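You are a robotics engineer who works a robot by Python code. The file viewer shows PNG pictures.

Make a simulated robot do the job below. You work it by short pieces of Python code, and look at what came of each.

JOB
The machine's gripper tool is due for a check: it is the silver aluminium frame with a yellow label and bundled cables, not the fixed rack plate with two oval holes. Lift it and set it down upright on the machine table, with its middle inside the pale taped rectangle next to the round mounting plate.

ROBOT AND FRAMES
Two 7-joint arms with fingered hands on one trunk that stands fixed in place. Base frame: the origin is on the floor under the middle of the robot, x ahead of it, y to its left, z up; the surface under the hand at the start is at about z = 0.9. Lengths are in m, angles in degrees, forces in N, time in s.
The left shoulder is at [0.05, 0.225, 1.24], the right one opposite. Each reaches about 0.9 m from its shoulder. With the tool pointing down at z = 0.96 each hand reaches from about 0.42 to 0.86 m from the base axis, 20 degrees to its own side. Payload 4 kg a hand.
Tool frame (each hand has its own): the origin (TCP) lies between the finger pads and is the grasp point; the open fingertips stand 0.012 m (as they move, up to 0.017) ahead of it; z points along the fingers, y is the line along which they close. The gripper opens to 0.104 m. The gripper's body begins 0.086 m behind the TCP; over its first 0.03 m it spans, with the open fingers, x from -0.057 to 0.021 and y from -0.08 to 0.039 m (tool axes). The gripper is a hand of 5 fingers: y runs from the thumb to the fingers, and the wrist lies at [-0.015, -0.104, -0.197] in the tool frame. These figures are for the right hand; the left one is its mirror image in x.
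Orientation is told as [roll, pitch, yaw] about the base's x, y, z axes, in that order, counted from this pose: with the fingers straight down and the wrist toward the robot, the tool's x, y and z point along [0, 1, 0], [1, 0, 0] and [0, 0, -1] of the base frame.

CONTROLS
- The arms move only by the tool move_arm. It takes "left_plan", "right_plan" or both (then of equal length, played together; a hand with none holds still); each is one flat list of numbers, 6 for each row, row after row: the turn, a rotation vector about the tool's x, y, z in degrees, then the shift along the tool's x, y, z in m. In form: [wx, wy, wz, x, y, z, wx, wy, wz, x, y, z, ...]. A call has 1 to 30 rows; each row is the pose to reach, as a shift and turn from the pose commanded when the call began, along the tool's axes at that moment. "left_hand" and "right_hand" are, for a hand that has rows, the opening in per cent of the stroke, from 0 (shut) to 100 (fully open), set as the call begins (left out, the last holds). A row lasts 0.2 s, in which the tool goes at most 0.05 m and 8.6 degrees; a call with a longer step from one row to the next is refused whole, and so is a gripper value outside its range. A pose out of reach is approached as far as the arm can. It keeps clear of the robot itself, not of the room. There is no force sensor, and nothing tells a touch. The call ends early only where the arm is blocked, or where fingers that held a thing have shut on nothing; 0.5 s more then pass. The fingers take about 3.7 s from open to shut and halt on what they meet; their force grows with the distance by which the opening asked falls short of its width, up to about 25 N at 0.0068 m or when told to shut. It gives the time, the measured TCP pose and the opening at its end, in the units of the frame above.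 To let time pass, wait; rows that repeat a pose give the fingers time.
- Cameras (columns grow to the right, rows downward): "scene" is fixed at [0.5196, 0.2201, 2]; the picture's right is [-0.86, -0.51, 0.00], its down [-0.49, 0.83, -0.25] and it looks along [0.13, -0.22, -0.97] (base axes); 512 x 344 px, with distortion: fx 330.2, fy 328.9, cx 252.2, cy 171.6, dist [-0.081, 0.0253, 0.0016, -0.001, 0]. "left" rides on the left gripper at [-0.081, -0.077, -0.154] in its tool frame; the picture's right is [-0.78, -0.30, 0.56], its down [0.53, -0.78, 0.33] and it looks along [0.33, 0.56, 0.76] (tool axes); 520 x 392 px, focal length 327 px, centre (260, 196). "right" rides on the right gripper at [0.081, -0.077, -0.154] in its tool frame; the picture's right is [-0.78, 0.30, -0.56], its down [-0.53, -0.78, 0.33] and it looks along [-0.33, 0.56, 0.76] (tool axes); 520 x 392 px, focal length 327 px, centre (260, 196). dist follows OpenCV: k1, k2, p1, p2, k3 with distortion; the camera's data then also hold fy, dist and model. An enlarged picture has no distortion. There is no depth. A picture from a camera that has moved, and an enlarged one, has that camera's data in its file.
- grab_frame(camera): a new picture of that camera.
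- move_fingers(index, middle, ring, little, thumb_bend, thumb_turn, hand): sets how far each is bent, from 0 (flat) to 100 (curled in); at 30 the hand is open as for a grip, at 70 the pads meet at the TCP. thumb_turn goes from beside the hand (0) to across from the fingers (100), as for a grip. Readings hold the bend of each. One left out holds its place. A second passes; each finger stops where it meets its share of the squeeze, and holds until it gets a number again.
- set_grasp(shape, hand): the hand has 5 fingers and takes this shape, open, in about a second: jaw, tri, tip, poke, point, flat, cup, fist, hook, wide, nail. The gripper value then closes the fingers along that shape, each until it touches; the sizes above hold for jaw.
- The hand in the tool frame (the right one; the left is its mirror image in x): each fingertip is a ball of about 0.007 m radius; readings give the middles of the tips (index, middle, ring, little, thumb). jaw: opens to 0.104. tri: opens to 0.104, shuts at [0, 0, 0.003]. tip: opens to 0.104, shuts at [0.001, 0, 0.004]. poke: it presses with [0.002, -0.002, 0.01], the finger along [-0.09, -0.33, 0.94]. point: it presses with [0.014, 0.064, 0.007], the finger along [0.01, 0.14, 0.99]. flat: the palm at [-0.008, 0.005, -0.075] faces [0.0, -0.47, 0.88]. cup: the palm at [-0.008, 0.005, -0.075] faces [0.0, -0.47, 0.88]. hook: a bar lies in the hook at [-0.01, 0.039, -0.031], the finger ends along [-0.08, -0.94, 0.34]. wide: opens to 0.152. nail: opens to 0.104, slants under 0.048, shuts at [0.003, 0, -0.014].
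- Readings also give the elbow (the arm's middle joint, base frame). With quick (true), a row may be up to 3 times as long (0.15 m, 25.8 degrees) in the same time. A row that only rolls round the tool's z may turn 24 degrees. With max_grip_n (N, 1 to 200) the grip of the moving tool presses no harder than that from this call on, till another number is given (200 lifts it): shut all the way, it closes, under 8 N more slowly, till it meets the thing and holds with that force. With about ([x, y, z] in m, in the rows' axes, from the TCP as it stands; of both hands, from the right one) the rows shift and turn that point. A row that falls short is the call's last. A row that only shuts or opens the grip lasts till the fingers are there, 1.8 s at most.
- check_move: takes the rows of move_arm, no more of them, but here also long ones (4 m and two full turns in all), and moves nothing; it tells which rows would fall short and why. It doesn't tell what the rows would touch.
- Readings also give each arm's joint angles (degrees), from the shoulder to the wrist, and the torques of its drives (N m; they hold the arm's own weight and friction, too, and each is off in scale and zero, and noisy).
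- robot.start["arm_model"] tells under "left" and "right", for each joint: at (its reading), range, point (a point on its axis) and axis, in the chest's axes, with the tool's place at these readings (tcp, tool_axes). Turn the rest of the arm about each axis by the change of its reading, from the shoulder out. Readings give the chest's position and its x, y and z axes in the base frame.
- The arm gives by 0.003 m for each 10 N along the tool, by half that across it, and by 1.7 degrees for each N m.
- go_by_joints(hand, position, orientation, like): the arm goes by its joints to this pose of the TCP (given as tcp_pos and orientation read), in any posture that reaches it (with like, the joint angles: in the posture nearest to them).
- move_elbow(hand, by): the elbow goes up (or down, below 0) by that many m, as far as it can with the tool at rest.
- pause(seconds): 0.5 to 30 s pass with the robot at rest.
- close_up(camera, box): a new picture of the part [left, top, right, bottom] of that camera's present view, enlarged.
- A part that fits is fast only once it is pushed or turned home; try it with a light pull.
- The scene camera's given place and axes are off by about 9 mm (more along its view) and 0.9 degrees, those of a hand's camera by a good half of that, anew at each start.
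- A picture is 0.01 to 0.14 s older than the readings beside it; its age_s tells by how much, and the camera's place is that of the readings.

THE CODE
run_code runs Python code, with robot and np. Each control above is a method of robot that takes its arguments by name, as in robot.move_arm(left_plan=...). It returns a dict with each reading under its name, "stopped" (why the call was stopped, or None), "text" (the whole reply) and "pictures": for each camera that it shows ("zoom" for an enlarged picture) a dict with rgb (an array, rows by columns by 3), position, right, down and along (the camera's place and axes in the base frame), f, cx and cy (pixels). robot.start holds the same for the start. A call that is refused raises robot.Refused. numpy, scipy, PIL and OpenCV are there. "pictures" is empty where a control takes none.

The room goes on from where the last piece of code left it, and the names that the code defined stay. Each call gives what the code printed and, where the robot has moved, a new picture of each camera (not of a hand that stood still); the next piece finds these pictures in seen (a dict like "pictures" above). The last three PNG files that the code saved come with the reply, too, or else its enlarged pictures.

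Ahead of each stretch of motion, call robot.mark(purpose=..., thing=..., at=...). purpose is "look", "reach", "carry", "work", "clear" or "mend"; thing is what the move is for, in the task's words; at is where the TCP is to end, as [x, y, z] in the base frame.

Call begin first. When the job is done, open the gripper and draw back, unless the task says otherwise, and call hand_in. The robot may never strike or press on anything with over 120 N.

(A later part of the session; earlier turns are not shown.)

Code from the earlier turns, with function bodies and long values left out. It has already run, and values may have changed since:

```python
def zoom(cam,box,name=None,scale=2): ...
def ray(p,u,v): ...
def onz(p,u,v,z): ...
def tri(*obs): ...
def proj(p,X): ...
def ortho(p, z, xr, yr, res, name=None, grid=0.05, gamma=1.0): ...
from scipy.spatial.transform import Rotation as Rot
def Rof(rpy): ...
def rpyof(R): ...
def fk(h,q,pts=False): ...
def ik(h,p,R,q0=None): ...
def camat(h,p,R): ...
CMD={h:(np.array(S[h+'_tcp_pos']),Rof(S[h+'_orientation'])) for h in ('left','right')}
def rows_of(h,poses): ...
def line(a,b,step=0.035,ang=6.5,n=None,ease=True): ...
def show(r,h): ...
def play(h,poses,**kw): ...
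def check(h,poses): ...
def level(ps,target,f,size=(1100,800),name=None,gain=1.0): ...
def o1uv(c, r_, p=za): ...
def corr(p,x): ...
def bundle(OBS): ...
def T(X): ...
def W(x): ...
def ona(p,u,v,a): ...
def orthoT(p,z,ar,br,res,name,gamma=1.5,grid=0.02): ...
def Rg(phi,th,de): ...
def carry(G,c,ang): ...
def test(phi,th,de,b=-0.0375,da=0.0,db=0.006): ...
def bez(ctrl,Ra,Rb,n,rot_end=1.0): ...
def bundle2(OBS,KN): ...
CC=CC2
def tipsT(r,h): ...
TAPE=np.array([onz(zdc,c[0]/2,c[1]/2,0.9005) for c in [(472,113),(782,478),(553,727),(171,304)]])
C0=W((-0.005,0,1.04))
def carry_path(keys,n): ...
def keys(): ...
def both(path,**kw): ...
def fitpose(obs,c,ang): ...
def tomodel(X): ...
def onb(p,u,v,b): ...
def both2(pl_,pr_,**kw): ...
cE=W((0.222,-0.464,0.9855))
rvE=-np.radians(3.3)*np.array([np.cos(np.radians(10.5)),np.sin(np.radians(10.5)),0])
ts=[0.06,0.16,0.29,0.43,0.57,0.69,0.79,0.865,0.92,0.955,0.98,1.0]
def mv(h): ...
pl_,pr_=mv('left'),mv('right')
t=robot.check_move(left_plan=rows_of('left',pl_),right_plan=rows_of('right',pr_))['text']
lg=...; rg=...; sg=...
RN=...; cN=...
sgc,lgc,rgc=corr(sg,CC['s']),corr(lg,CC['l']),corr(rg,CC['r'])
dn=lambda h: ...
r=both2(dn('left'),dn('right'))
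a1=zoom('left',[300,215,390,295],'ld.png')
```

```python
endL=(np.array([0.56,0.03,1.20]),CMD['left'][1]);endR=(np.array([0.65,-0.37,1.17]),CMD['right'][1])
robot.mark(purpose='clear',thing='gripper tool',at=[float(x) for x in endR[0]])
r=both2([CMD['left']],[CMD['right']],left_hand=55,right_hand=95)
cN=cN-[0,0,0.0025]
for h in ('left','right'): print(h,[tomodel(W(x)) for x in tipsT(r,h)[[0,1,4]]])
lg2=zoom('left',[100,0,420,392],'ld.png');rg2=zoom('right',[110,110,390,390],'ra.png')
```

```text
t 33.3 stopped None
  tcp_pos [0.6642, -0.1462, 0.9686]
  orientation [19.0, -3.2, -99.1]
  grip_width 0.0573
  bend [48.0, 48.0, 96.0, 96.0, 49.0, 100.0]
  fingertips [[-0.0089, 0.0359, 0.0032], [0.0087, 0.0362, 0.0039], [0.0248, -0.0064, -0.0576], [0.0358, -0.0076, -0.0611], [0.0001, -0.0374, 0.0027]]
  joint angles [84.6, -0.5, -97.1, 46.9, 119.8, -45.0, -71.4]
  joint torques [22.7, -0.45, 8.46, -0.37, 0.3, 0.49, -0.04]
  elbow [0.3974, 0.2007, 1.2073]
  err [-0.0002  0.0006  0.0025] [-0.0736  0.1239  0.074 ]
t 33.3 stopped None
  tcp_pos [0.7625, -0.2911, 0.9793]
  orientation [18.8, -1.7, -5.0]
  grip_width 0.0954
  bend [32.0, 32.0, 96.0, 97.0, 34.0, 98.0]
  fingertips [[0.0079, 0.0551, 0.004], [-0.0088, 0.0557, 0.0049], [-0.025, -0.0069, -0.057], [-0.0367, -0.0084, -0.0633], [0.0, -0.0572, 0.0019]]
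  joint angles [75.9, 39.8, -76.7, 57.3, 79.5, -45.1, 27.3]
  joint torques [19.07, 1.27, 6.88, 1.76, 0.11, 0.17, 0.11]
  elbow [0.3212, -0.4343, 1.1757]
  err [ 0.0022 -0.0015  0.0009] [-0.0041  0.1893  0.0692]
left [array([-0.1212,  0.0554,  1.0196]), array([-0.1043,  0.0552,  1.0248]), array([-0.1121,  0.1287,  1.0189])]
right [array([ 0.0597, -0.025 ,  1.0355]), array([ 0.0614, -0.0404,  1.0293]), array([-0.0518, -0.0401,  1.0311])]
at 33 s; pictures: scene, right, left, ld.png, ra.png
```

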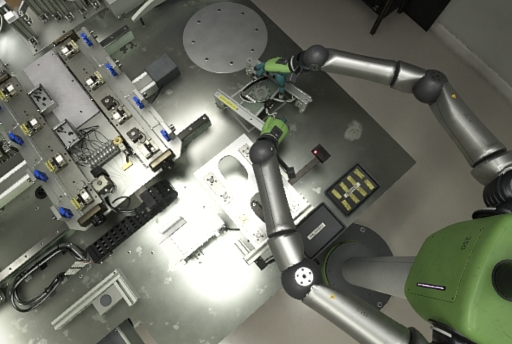

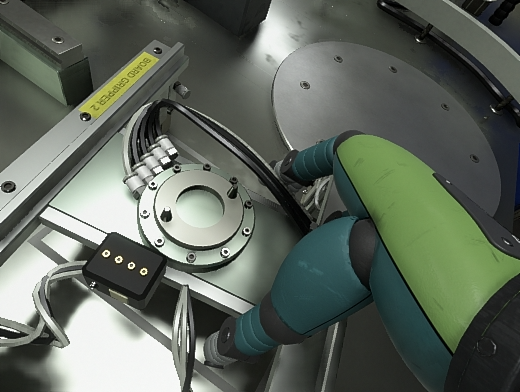

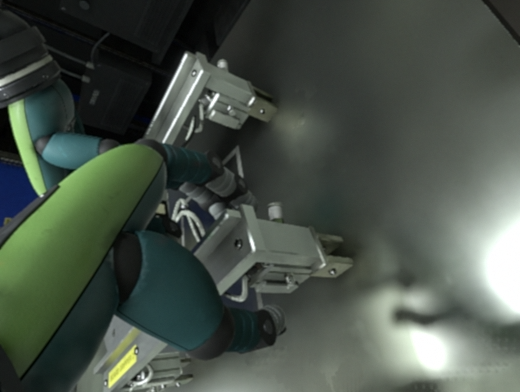

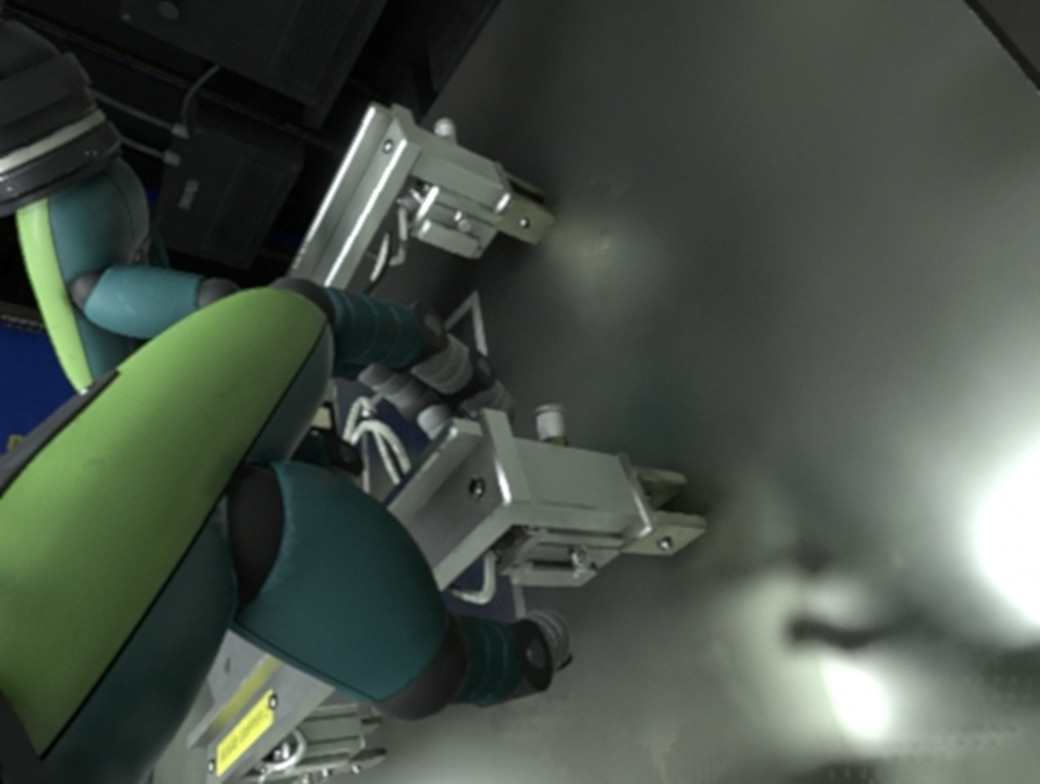

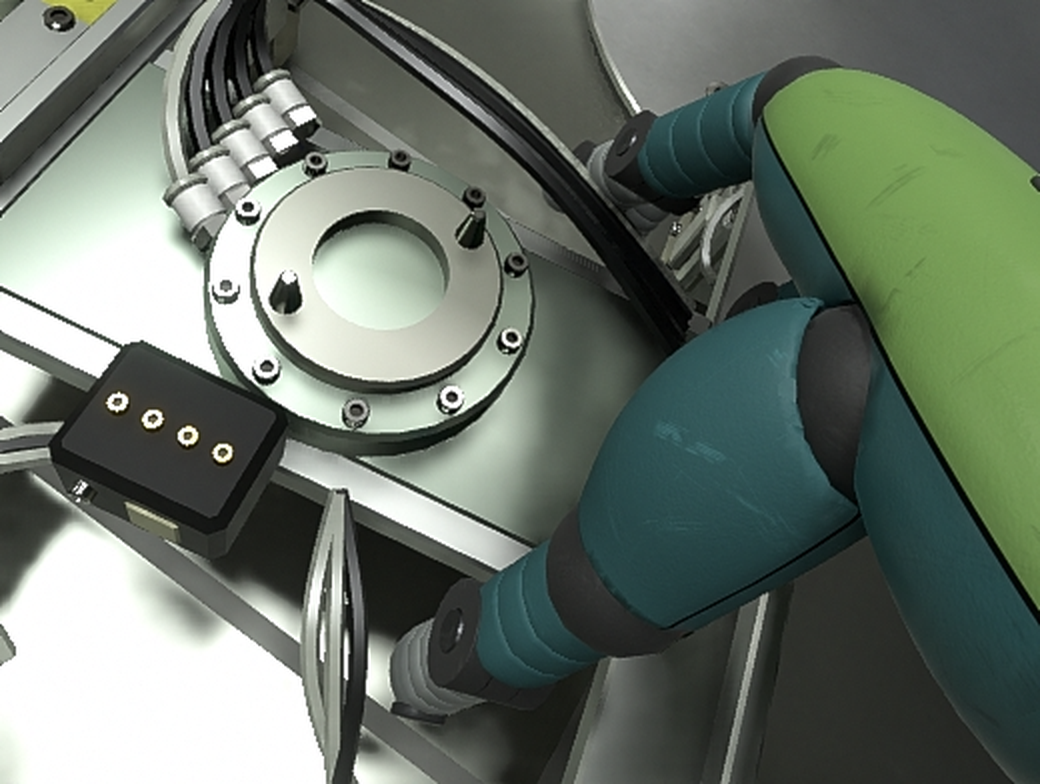

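```python
pL,RL=CMD['left'];pR,RR=CMD['right']
endL=np.array([0.575,-0.08,1.19]);endR=np.array([0.66,-0.39,1.17])
pl_=bez([pL,pL+[-0.025,-0.002,0.10],pL+[-0.04,0.0,0.18],endL],RL,RL,12)
pr_=bez([pR,pR-0.10*RR[:,2]+[0.004,0,0],pR-0.17*RR[:,2]+[0.004,0,0],endR],RR,RR,12)
for (p,_),(q_,_) in zip(pl_,pr_): print('Lthumb',T(p+RL@[0,-0.0374,0.003]),'Rindex',tomodel(q_+RR@[0.008,0.055,0.004]))
t=robot.check_move(left_plan=rows_of('left',pl_),right_plan=rows_of('right',pr_))['text'];print(t)
if t.startswith('every'):
    robot.mark(purpose='clear',thing='gripper tool',at=[float(x) for x in endR])
    r=both2(pl_,pr_)
    sh=zoom('scene',[200,45,330,150],'se.png')
    si=zoom('scene',[120,120,390,310],'si.png')
```

```text
Lthumb [ 0.0895 -0.3588  0.972 ] Rindex [ 0.0574 -0.0273  1.0451]
Lthumb [ 0.0857 -0.3603  0.9884] Rindex [ 0.0577 -0.0326  1.0608]
Lthumb [ 0.0809 -0.362   1.0094] Rindex [ 0.0576 -0.0396  1.0809]
Lthumb [ 0.0749 -0.3634  1.0339] Rindex [ 0.0567 -0.0481  1.1041]
Lthumb [ 0.0675 -0.3639  1.0604] Rindex [ 0.054  -0.0582  1.129 ]
Lthumb [ 0.0584 -0.3628  1.0877] Rindex [ 0.0481 -0.0701  1.1539]
Lthumb [ 0.0471 -0.3594  1.1139] Rindex [ 0.0379 -0.0835  1.1764]
Lthumb [ 0.0338 -0.3535  1.1373] Rindex [ 0.024  -0.0976  1.1947]
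Lthumb [ 0.0193 -0.3456  1.1563] Rindex [ 0.0082 -0.1112  1.2081]
Lthumb [ 0.0052 -0.337   1.1703] Rindex [-0.007  -0.1229  1.2171]
Lthumb [-0.0065 -0.3293  1.1797] Rindex [-0.0196 -0.132   1.2229]
Lthumb [-0.0145 -0.324   1.1851] Rindex [-0.028  -0.1379  1.2261]
every row is in reach
left fingertips at the last pose, as now bent (base frame): [[0.562, -0.114, 1.186], [0.579, -0.116, 1.192], [0.581, -0.071, 1.252], [0.59, -0.07, 1.261], [0.582, -0.043, 1.186]]
right fingertips at the last pose, as now bent (base frame): [[0.716, -0.386, 1.171], [0.716, -0.402, 1.166], [0.649, -0.431, 1.216], [0.646, -0.444, 1.218], [0.604, -0.384, 1.167]]
t 36.7 stopped None
  tcp_pos [0.5747, -0.0785, 1.1909]
  orientation [19.0, -3.2, -99.1]
  grip_width 0.0573
  bend [48.0, 48.0, 95.0, 96.0, 49.0, 100.0]
  fingertips [[-0.0089, 0.0359, 0.0032], [0.0087, 0.0362, 0.0039], [0.0243, -0.0076, -0.0548], [0.0357, -0.0091, -0.062], [0.0001, -0.0374, 0.0027]]
  joint angles [109.3, 19.2, -95.6, 80.8, 121.8, -51.9, -48.3]
  joint torques [19.76, 0.81, 10.61, -2.04, 0.11, 0.66, 0.01]
  elbow [0.3703, 0.3214, 1.3477]
  err [-0.0003  0.0015  0.0009] [-0.0736  0.1239  0.074 ]
t 36.7 stopped None
  tcp_pos [0.6615, -0.3904, 1.171]
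  orientation [18.8, -1.7, -5.0]
  grip_width 0.0952
  bend [34.0, 32.0, 95.0, 96.0, 35.0, 98.0]
  fingertips [[0.009, 0.0518, 0.0053], [-0.0088, 0.0557, 0.0049], [-0.0251, -0.0077, -0.0549], [-0.0368, -0.0076, -0.0619], [0.0, -0.0572, 0.0019]]
  joint angles [89.2, 60.7, -69.8, 76.7, 86.7, -66.4, 26.0]
  joint torques [15.53, -1.23, 8.51, 0.73, -0.13, 0.66, 0.25]
  elbow [0.2383, -0.5218, 1.2464]
  err [ 0.0015 -0.0004  0.001 ] [-0.0041  0.1893  0.0692]
at 37 s; pictures: scene, right, left, se.png, si.png
```

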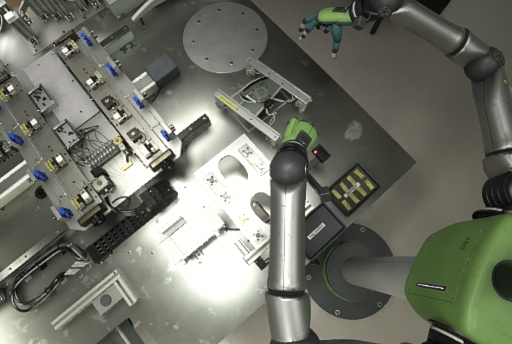

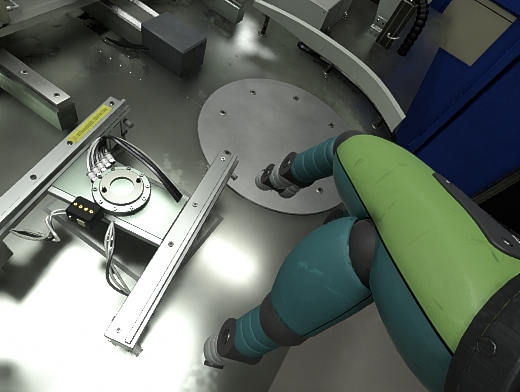

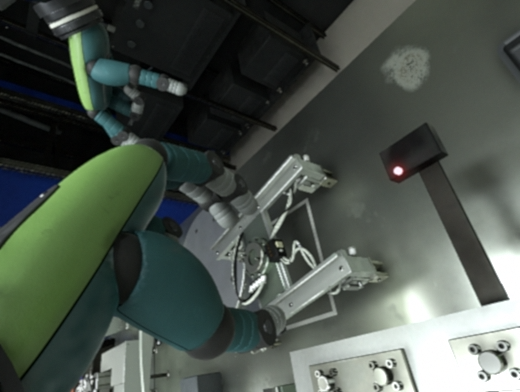

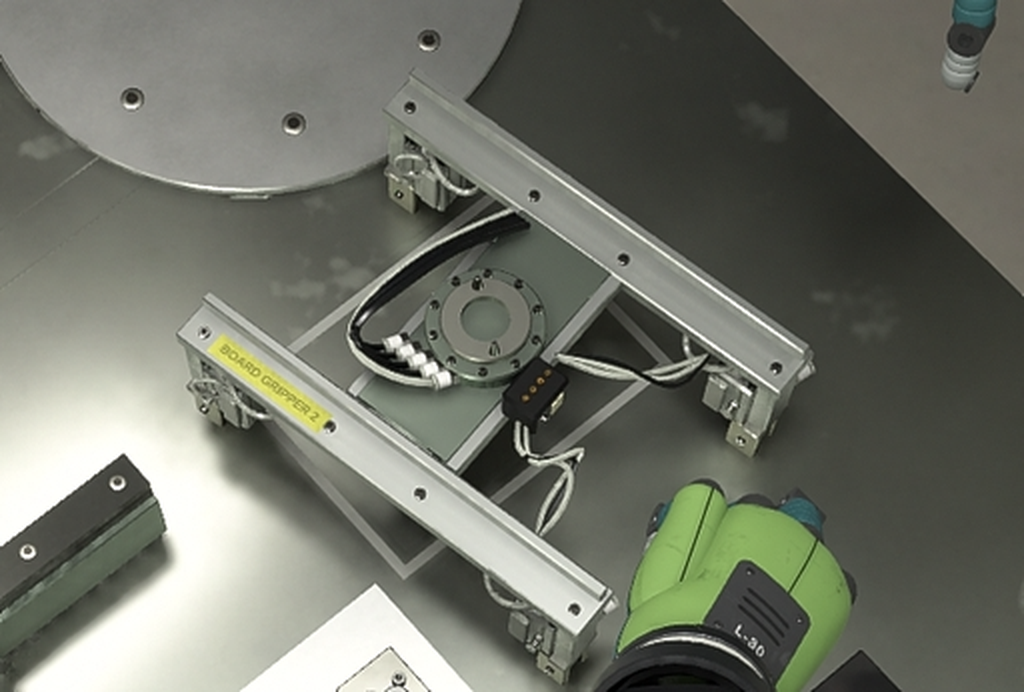

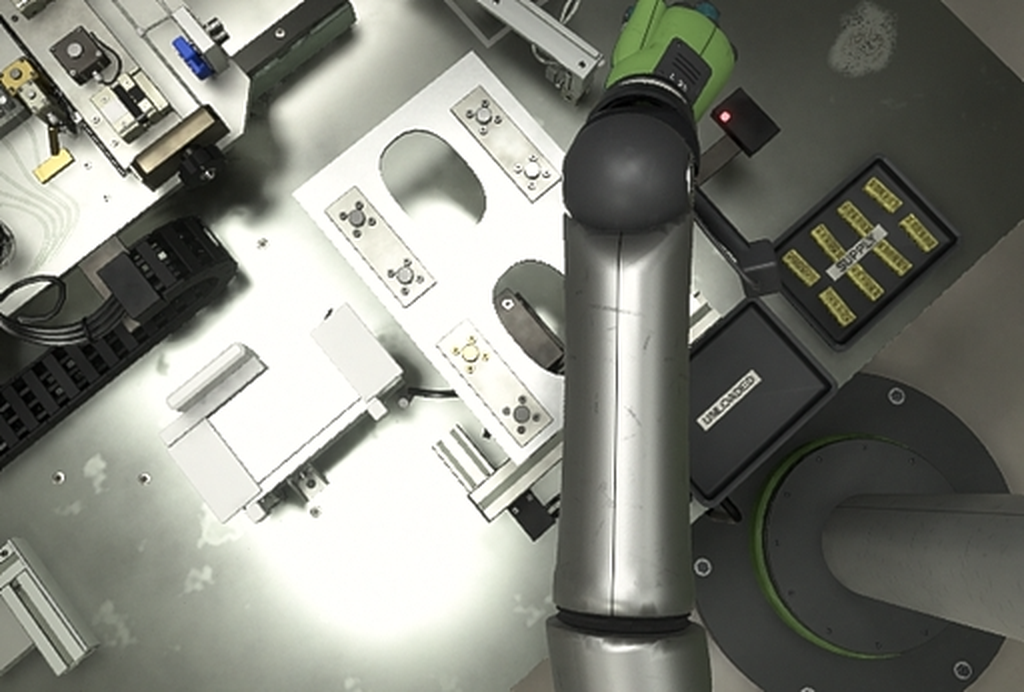

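```python
RF=robot.grab_frame(camera='right')['pictures']['right']
cF,RFit=fitpose([('s_f1','s',sh,(204,332)),('s_f2','s',sh,(330,426)),('s_f3','s',sh,(420,493)),('s_f4','s',sh,(574,608)),('s_n1','s',sh,(410,107)),('s_n2','s',sh,(534,195)),('s_n3','s',sh,(624,259)),('s_n4','s',sh,(776,367)),
('s_n4','r',RF,(238,657)),('s_n3','r',RF,(341,488)),('s_n1','r',RF,(451,307)),('s_f3','r',RF,(66,355)),('s_f1','r',RF,(222,204))],cN,10)
shc=corr(sh,CC['s']);print('tape corners',T(onz(shc,405/2,579/2,0.9005)),T(onz(shc,672/2,364/2,0.9005)),T(TAPE))
for a_,b_ in [(0.126,0.101),(0.126,-0.093),(-0.137,0.101),(-0.137,-0.093)]:
    X=cF+RFit@(W((a_,b_,0.955))-C0);print('foot',T(X),np.hypot(*(T(X)[:2]-[0.542,-0.553]))-0.164)
fz=zoom('right',[0,80,300,370],'ra.png');fz2=zoom('right',[170,130,270,230],'rb.png')
```

```text
centre [ 0.7586 -0.2537  0.9855] [ 0.2214 -0.4646  0.9855] rot [-0.9738 -0.3557 10.939 ] rms 1.0818006626975831
tape corners [ 0.1755 -0.3641  0.9005] [ 0.1766 -0.5636  0.9005] [[ 0.3266 -0.3635  0.9005]
 [ 0.326  -0.5633  0.9005]
 [ 0.1761 -0.5626  0.9005]
 [ 0.1772 -0.3626  0.9005]]
foot [ 0.332  -0.3416  0.9006] 0.13397393584672765
foot [ 0.3688 -0.532   0.9033] 0.01043192948922994
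foot [ 0.0738 -0.3915  0.8976] 0.33123808476154926
foot [ 0.1106 -0.5819  0.9003] 0.2683368545796294
at 37 s; pictures: ra.png, rb.png
```

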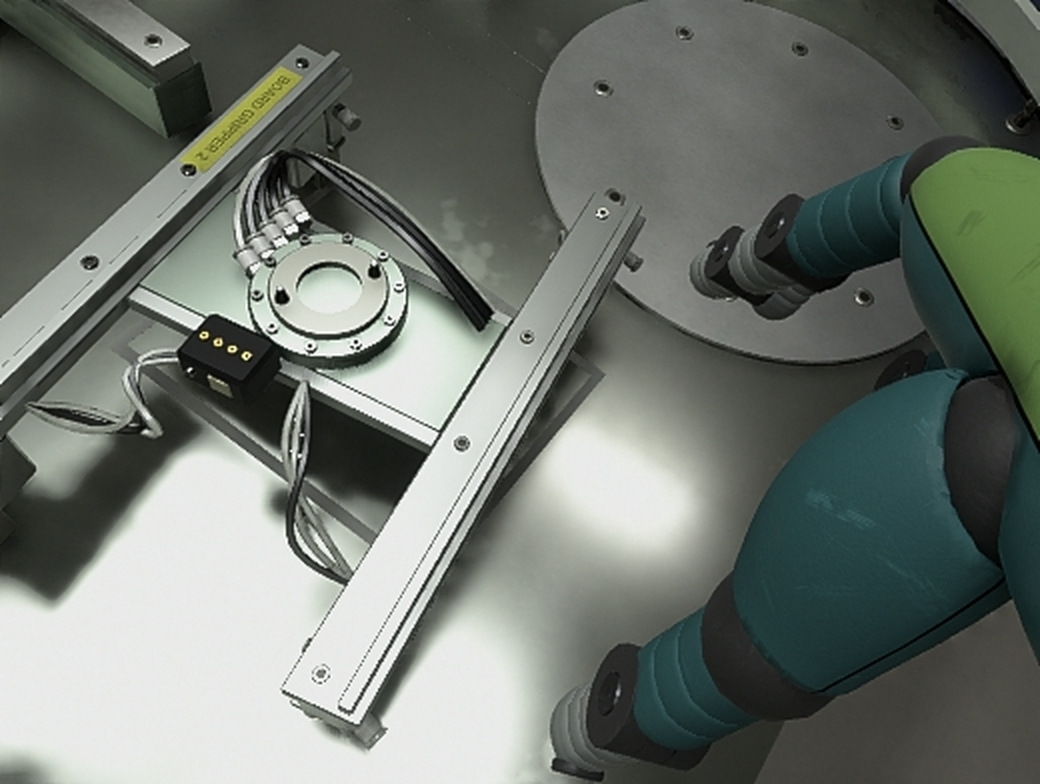

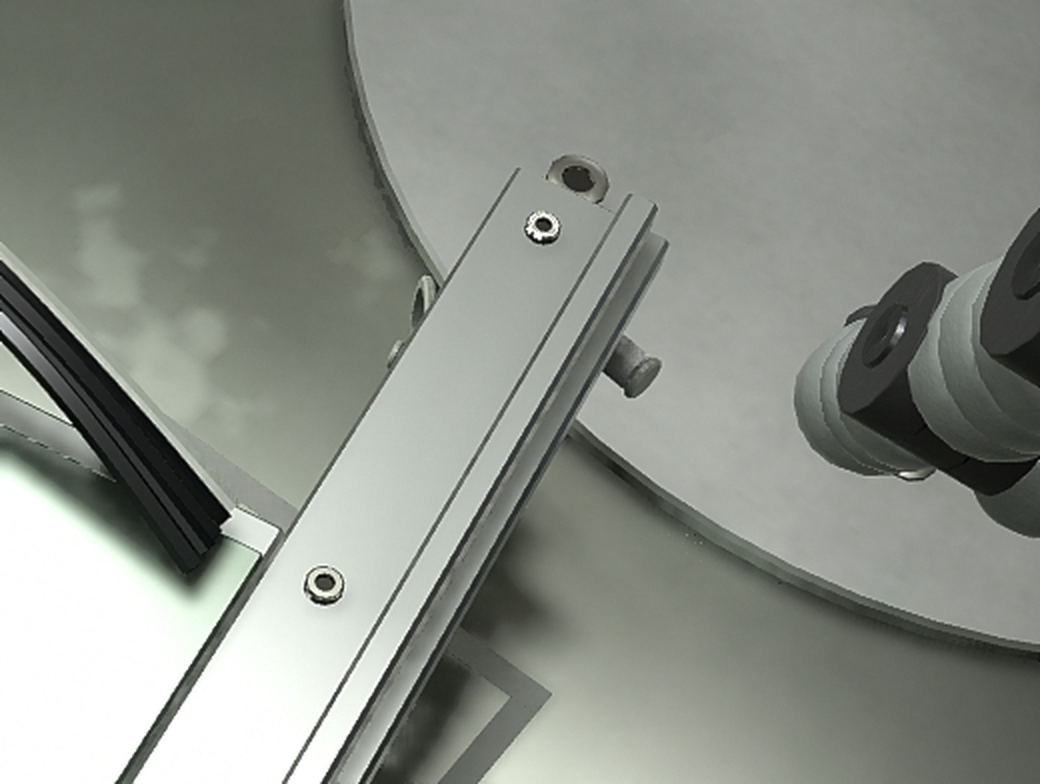

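Request:
hand_in()

```text
Handed in.
```

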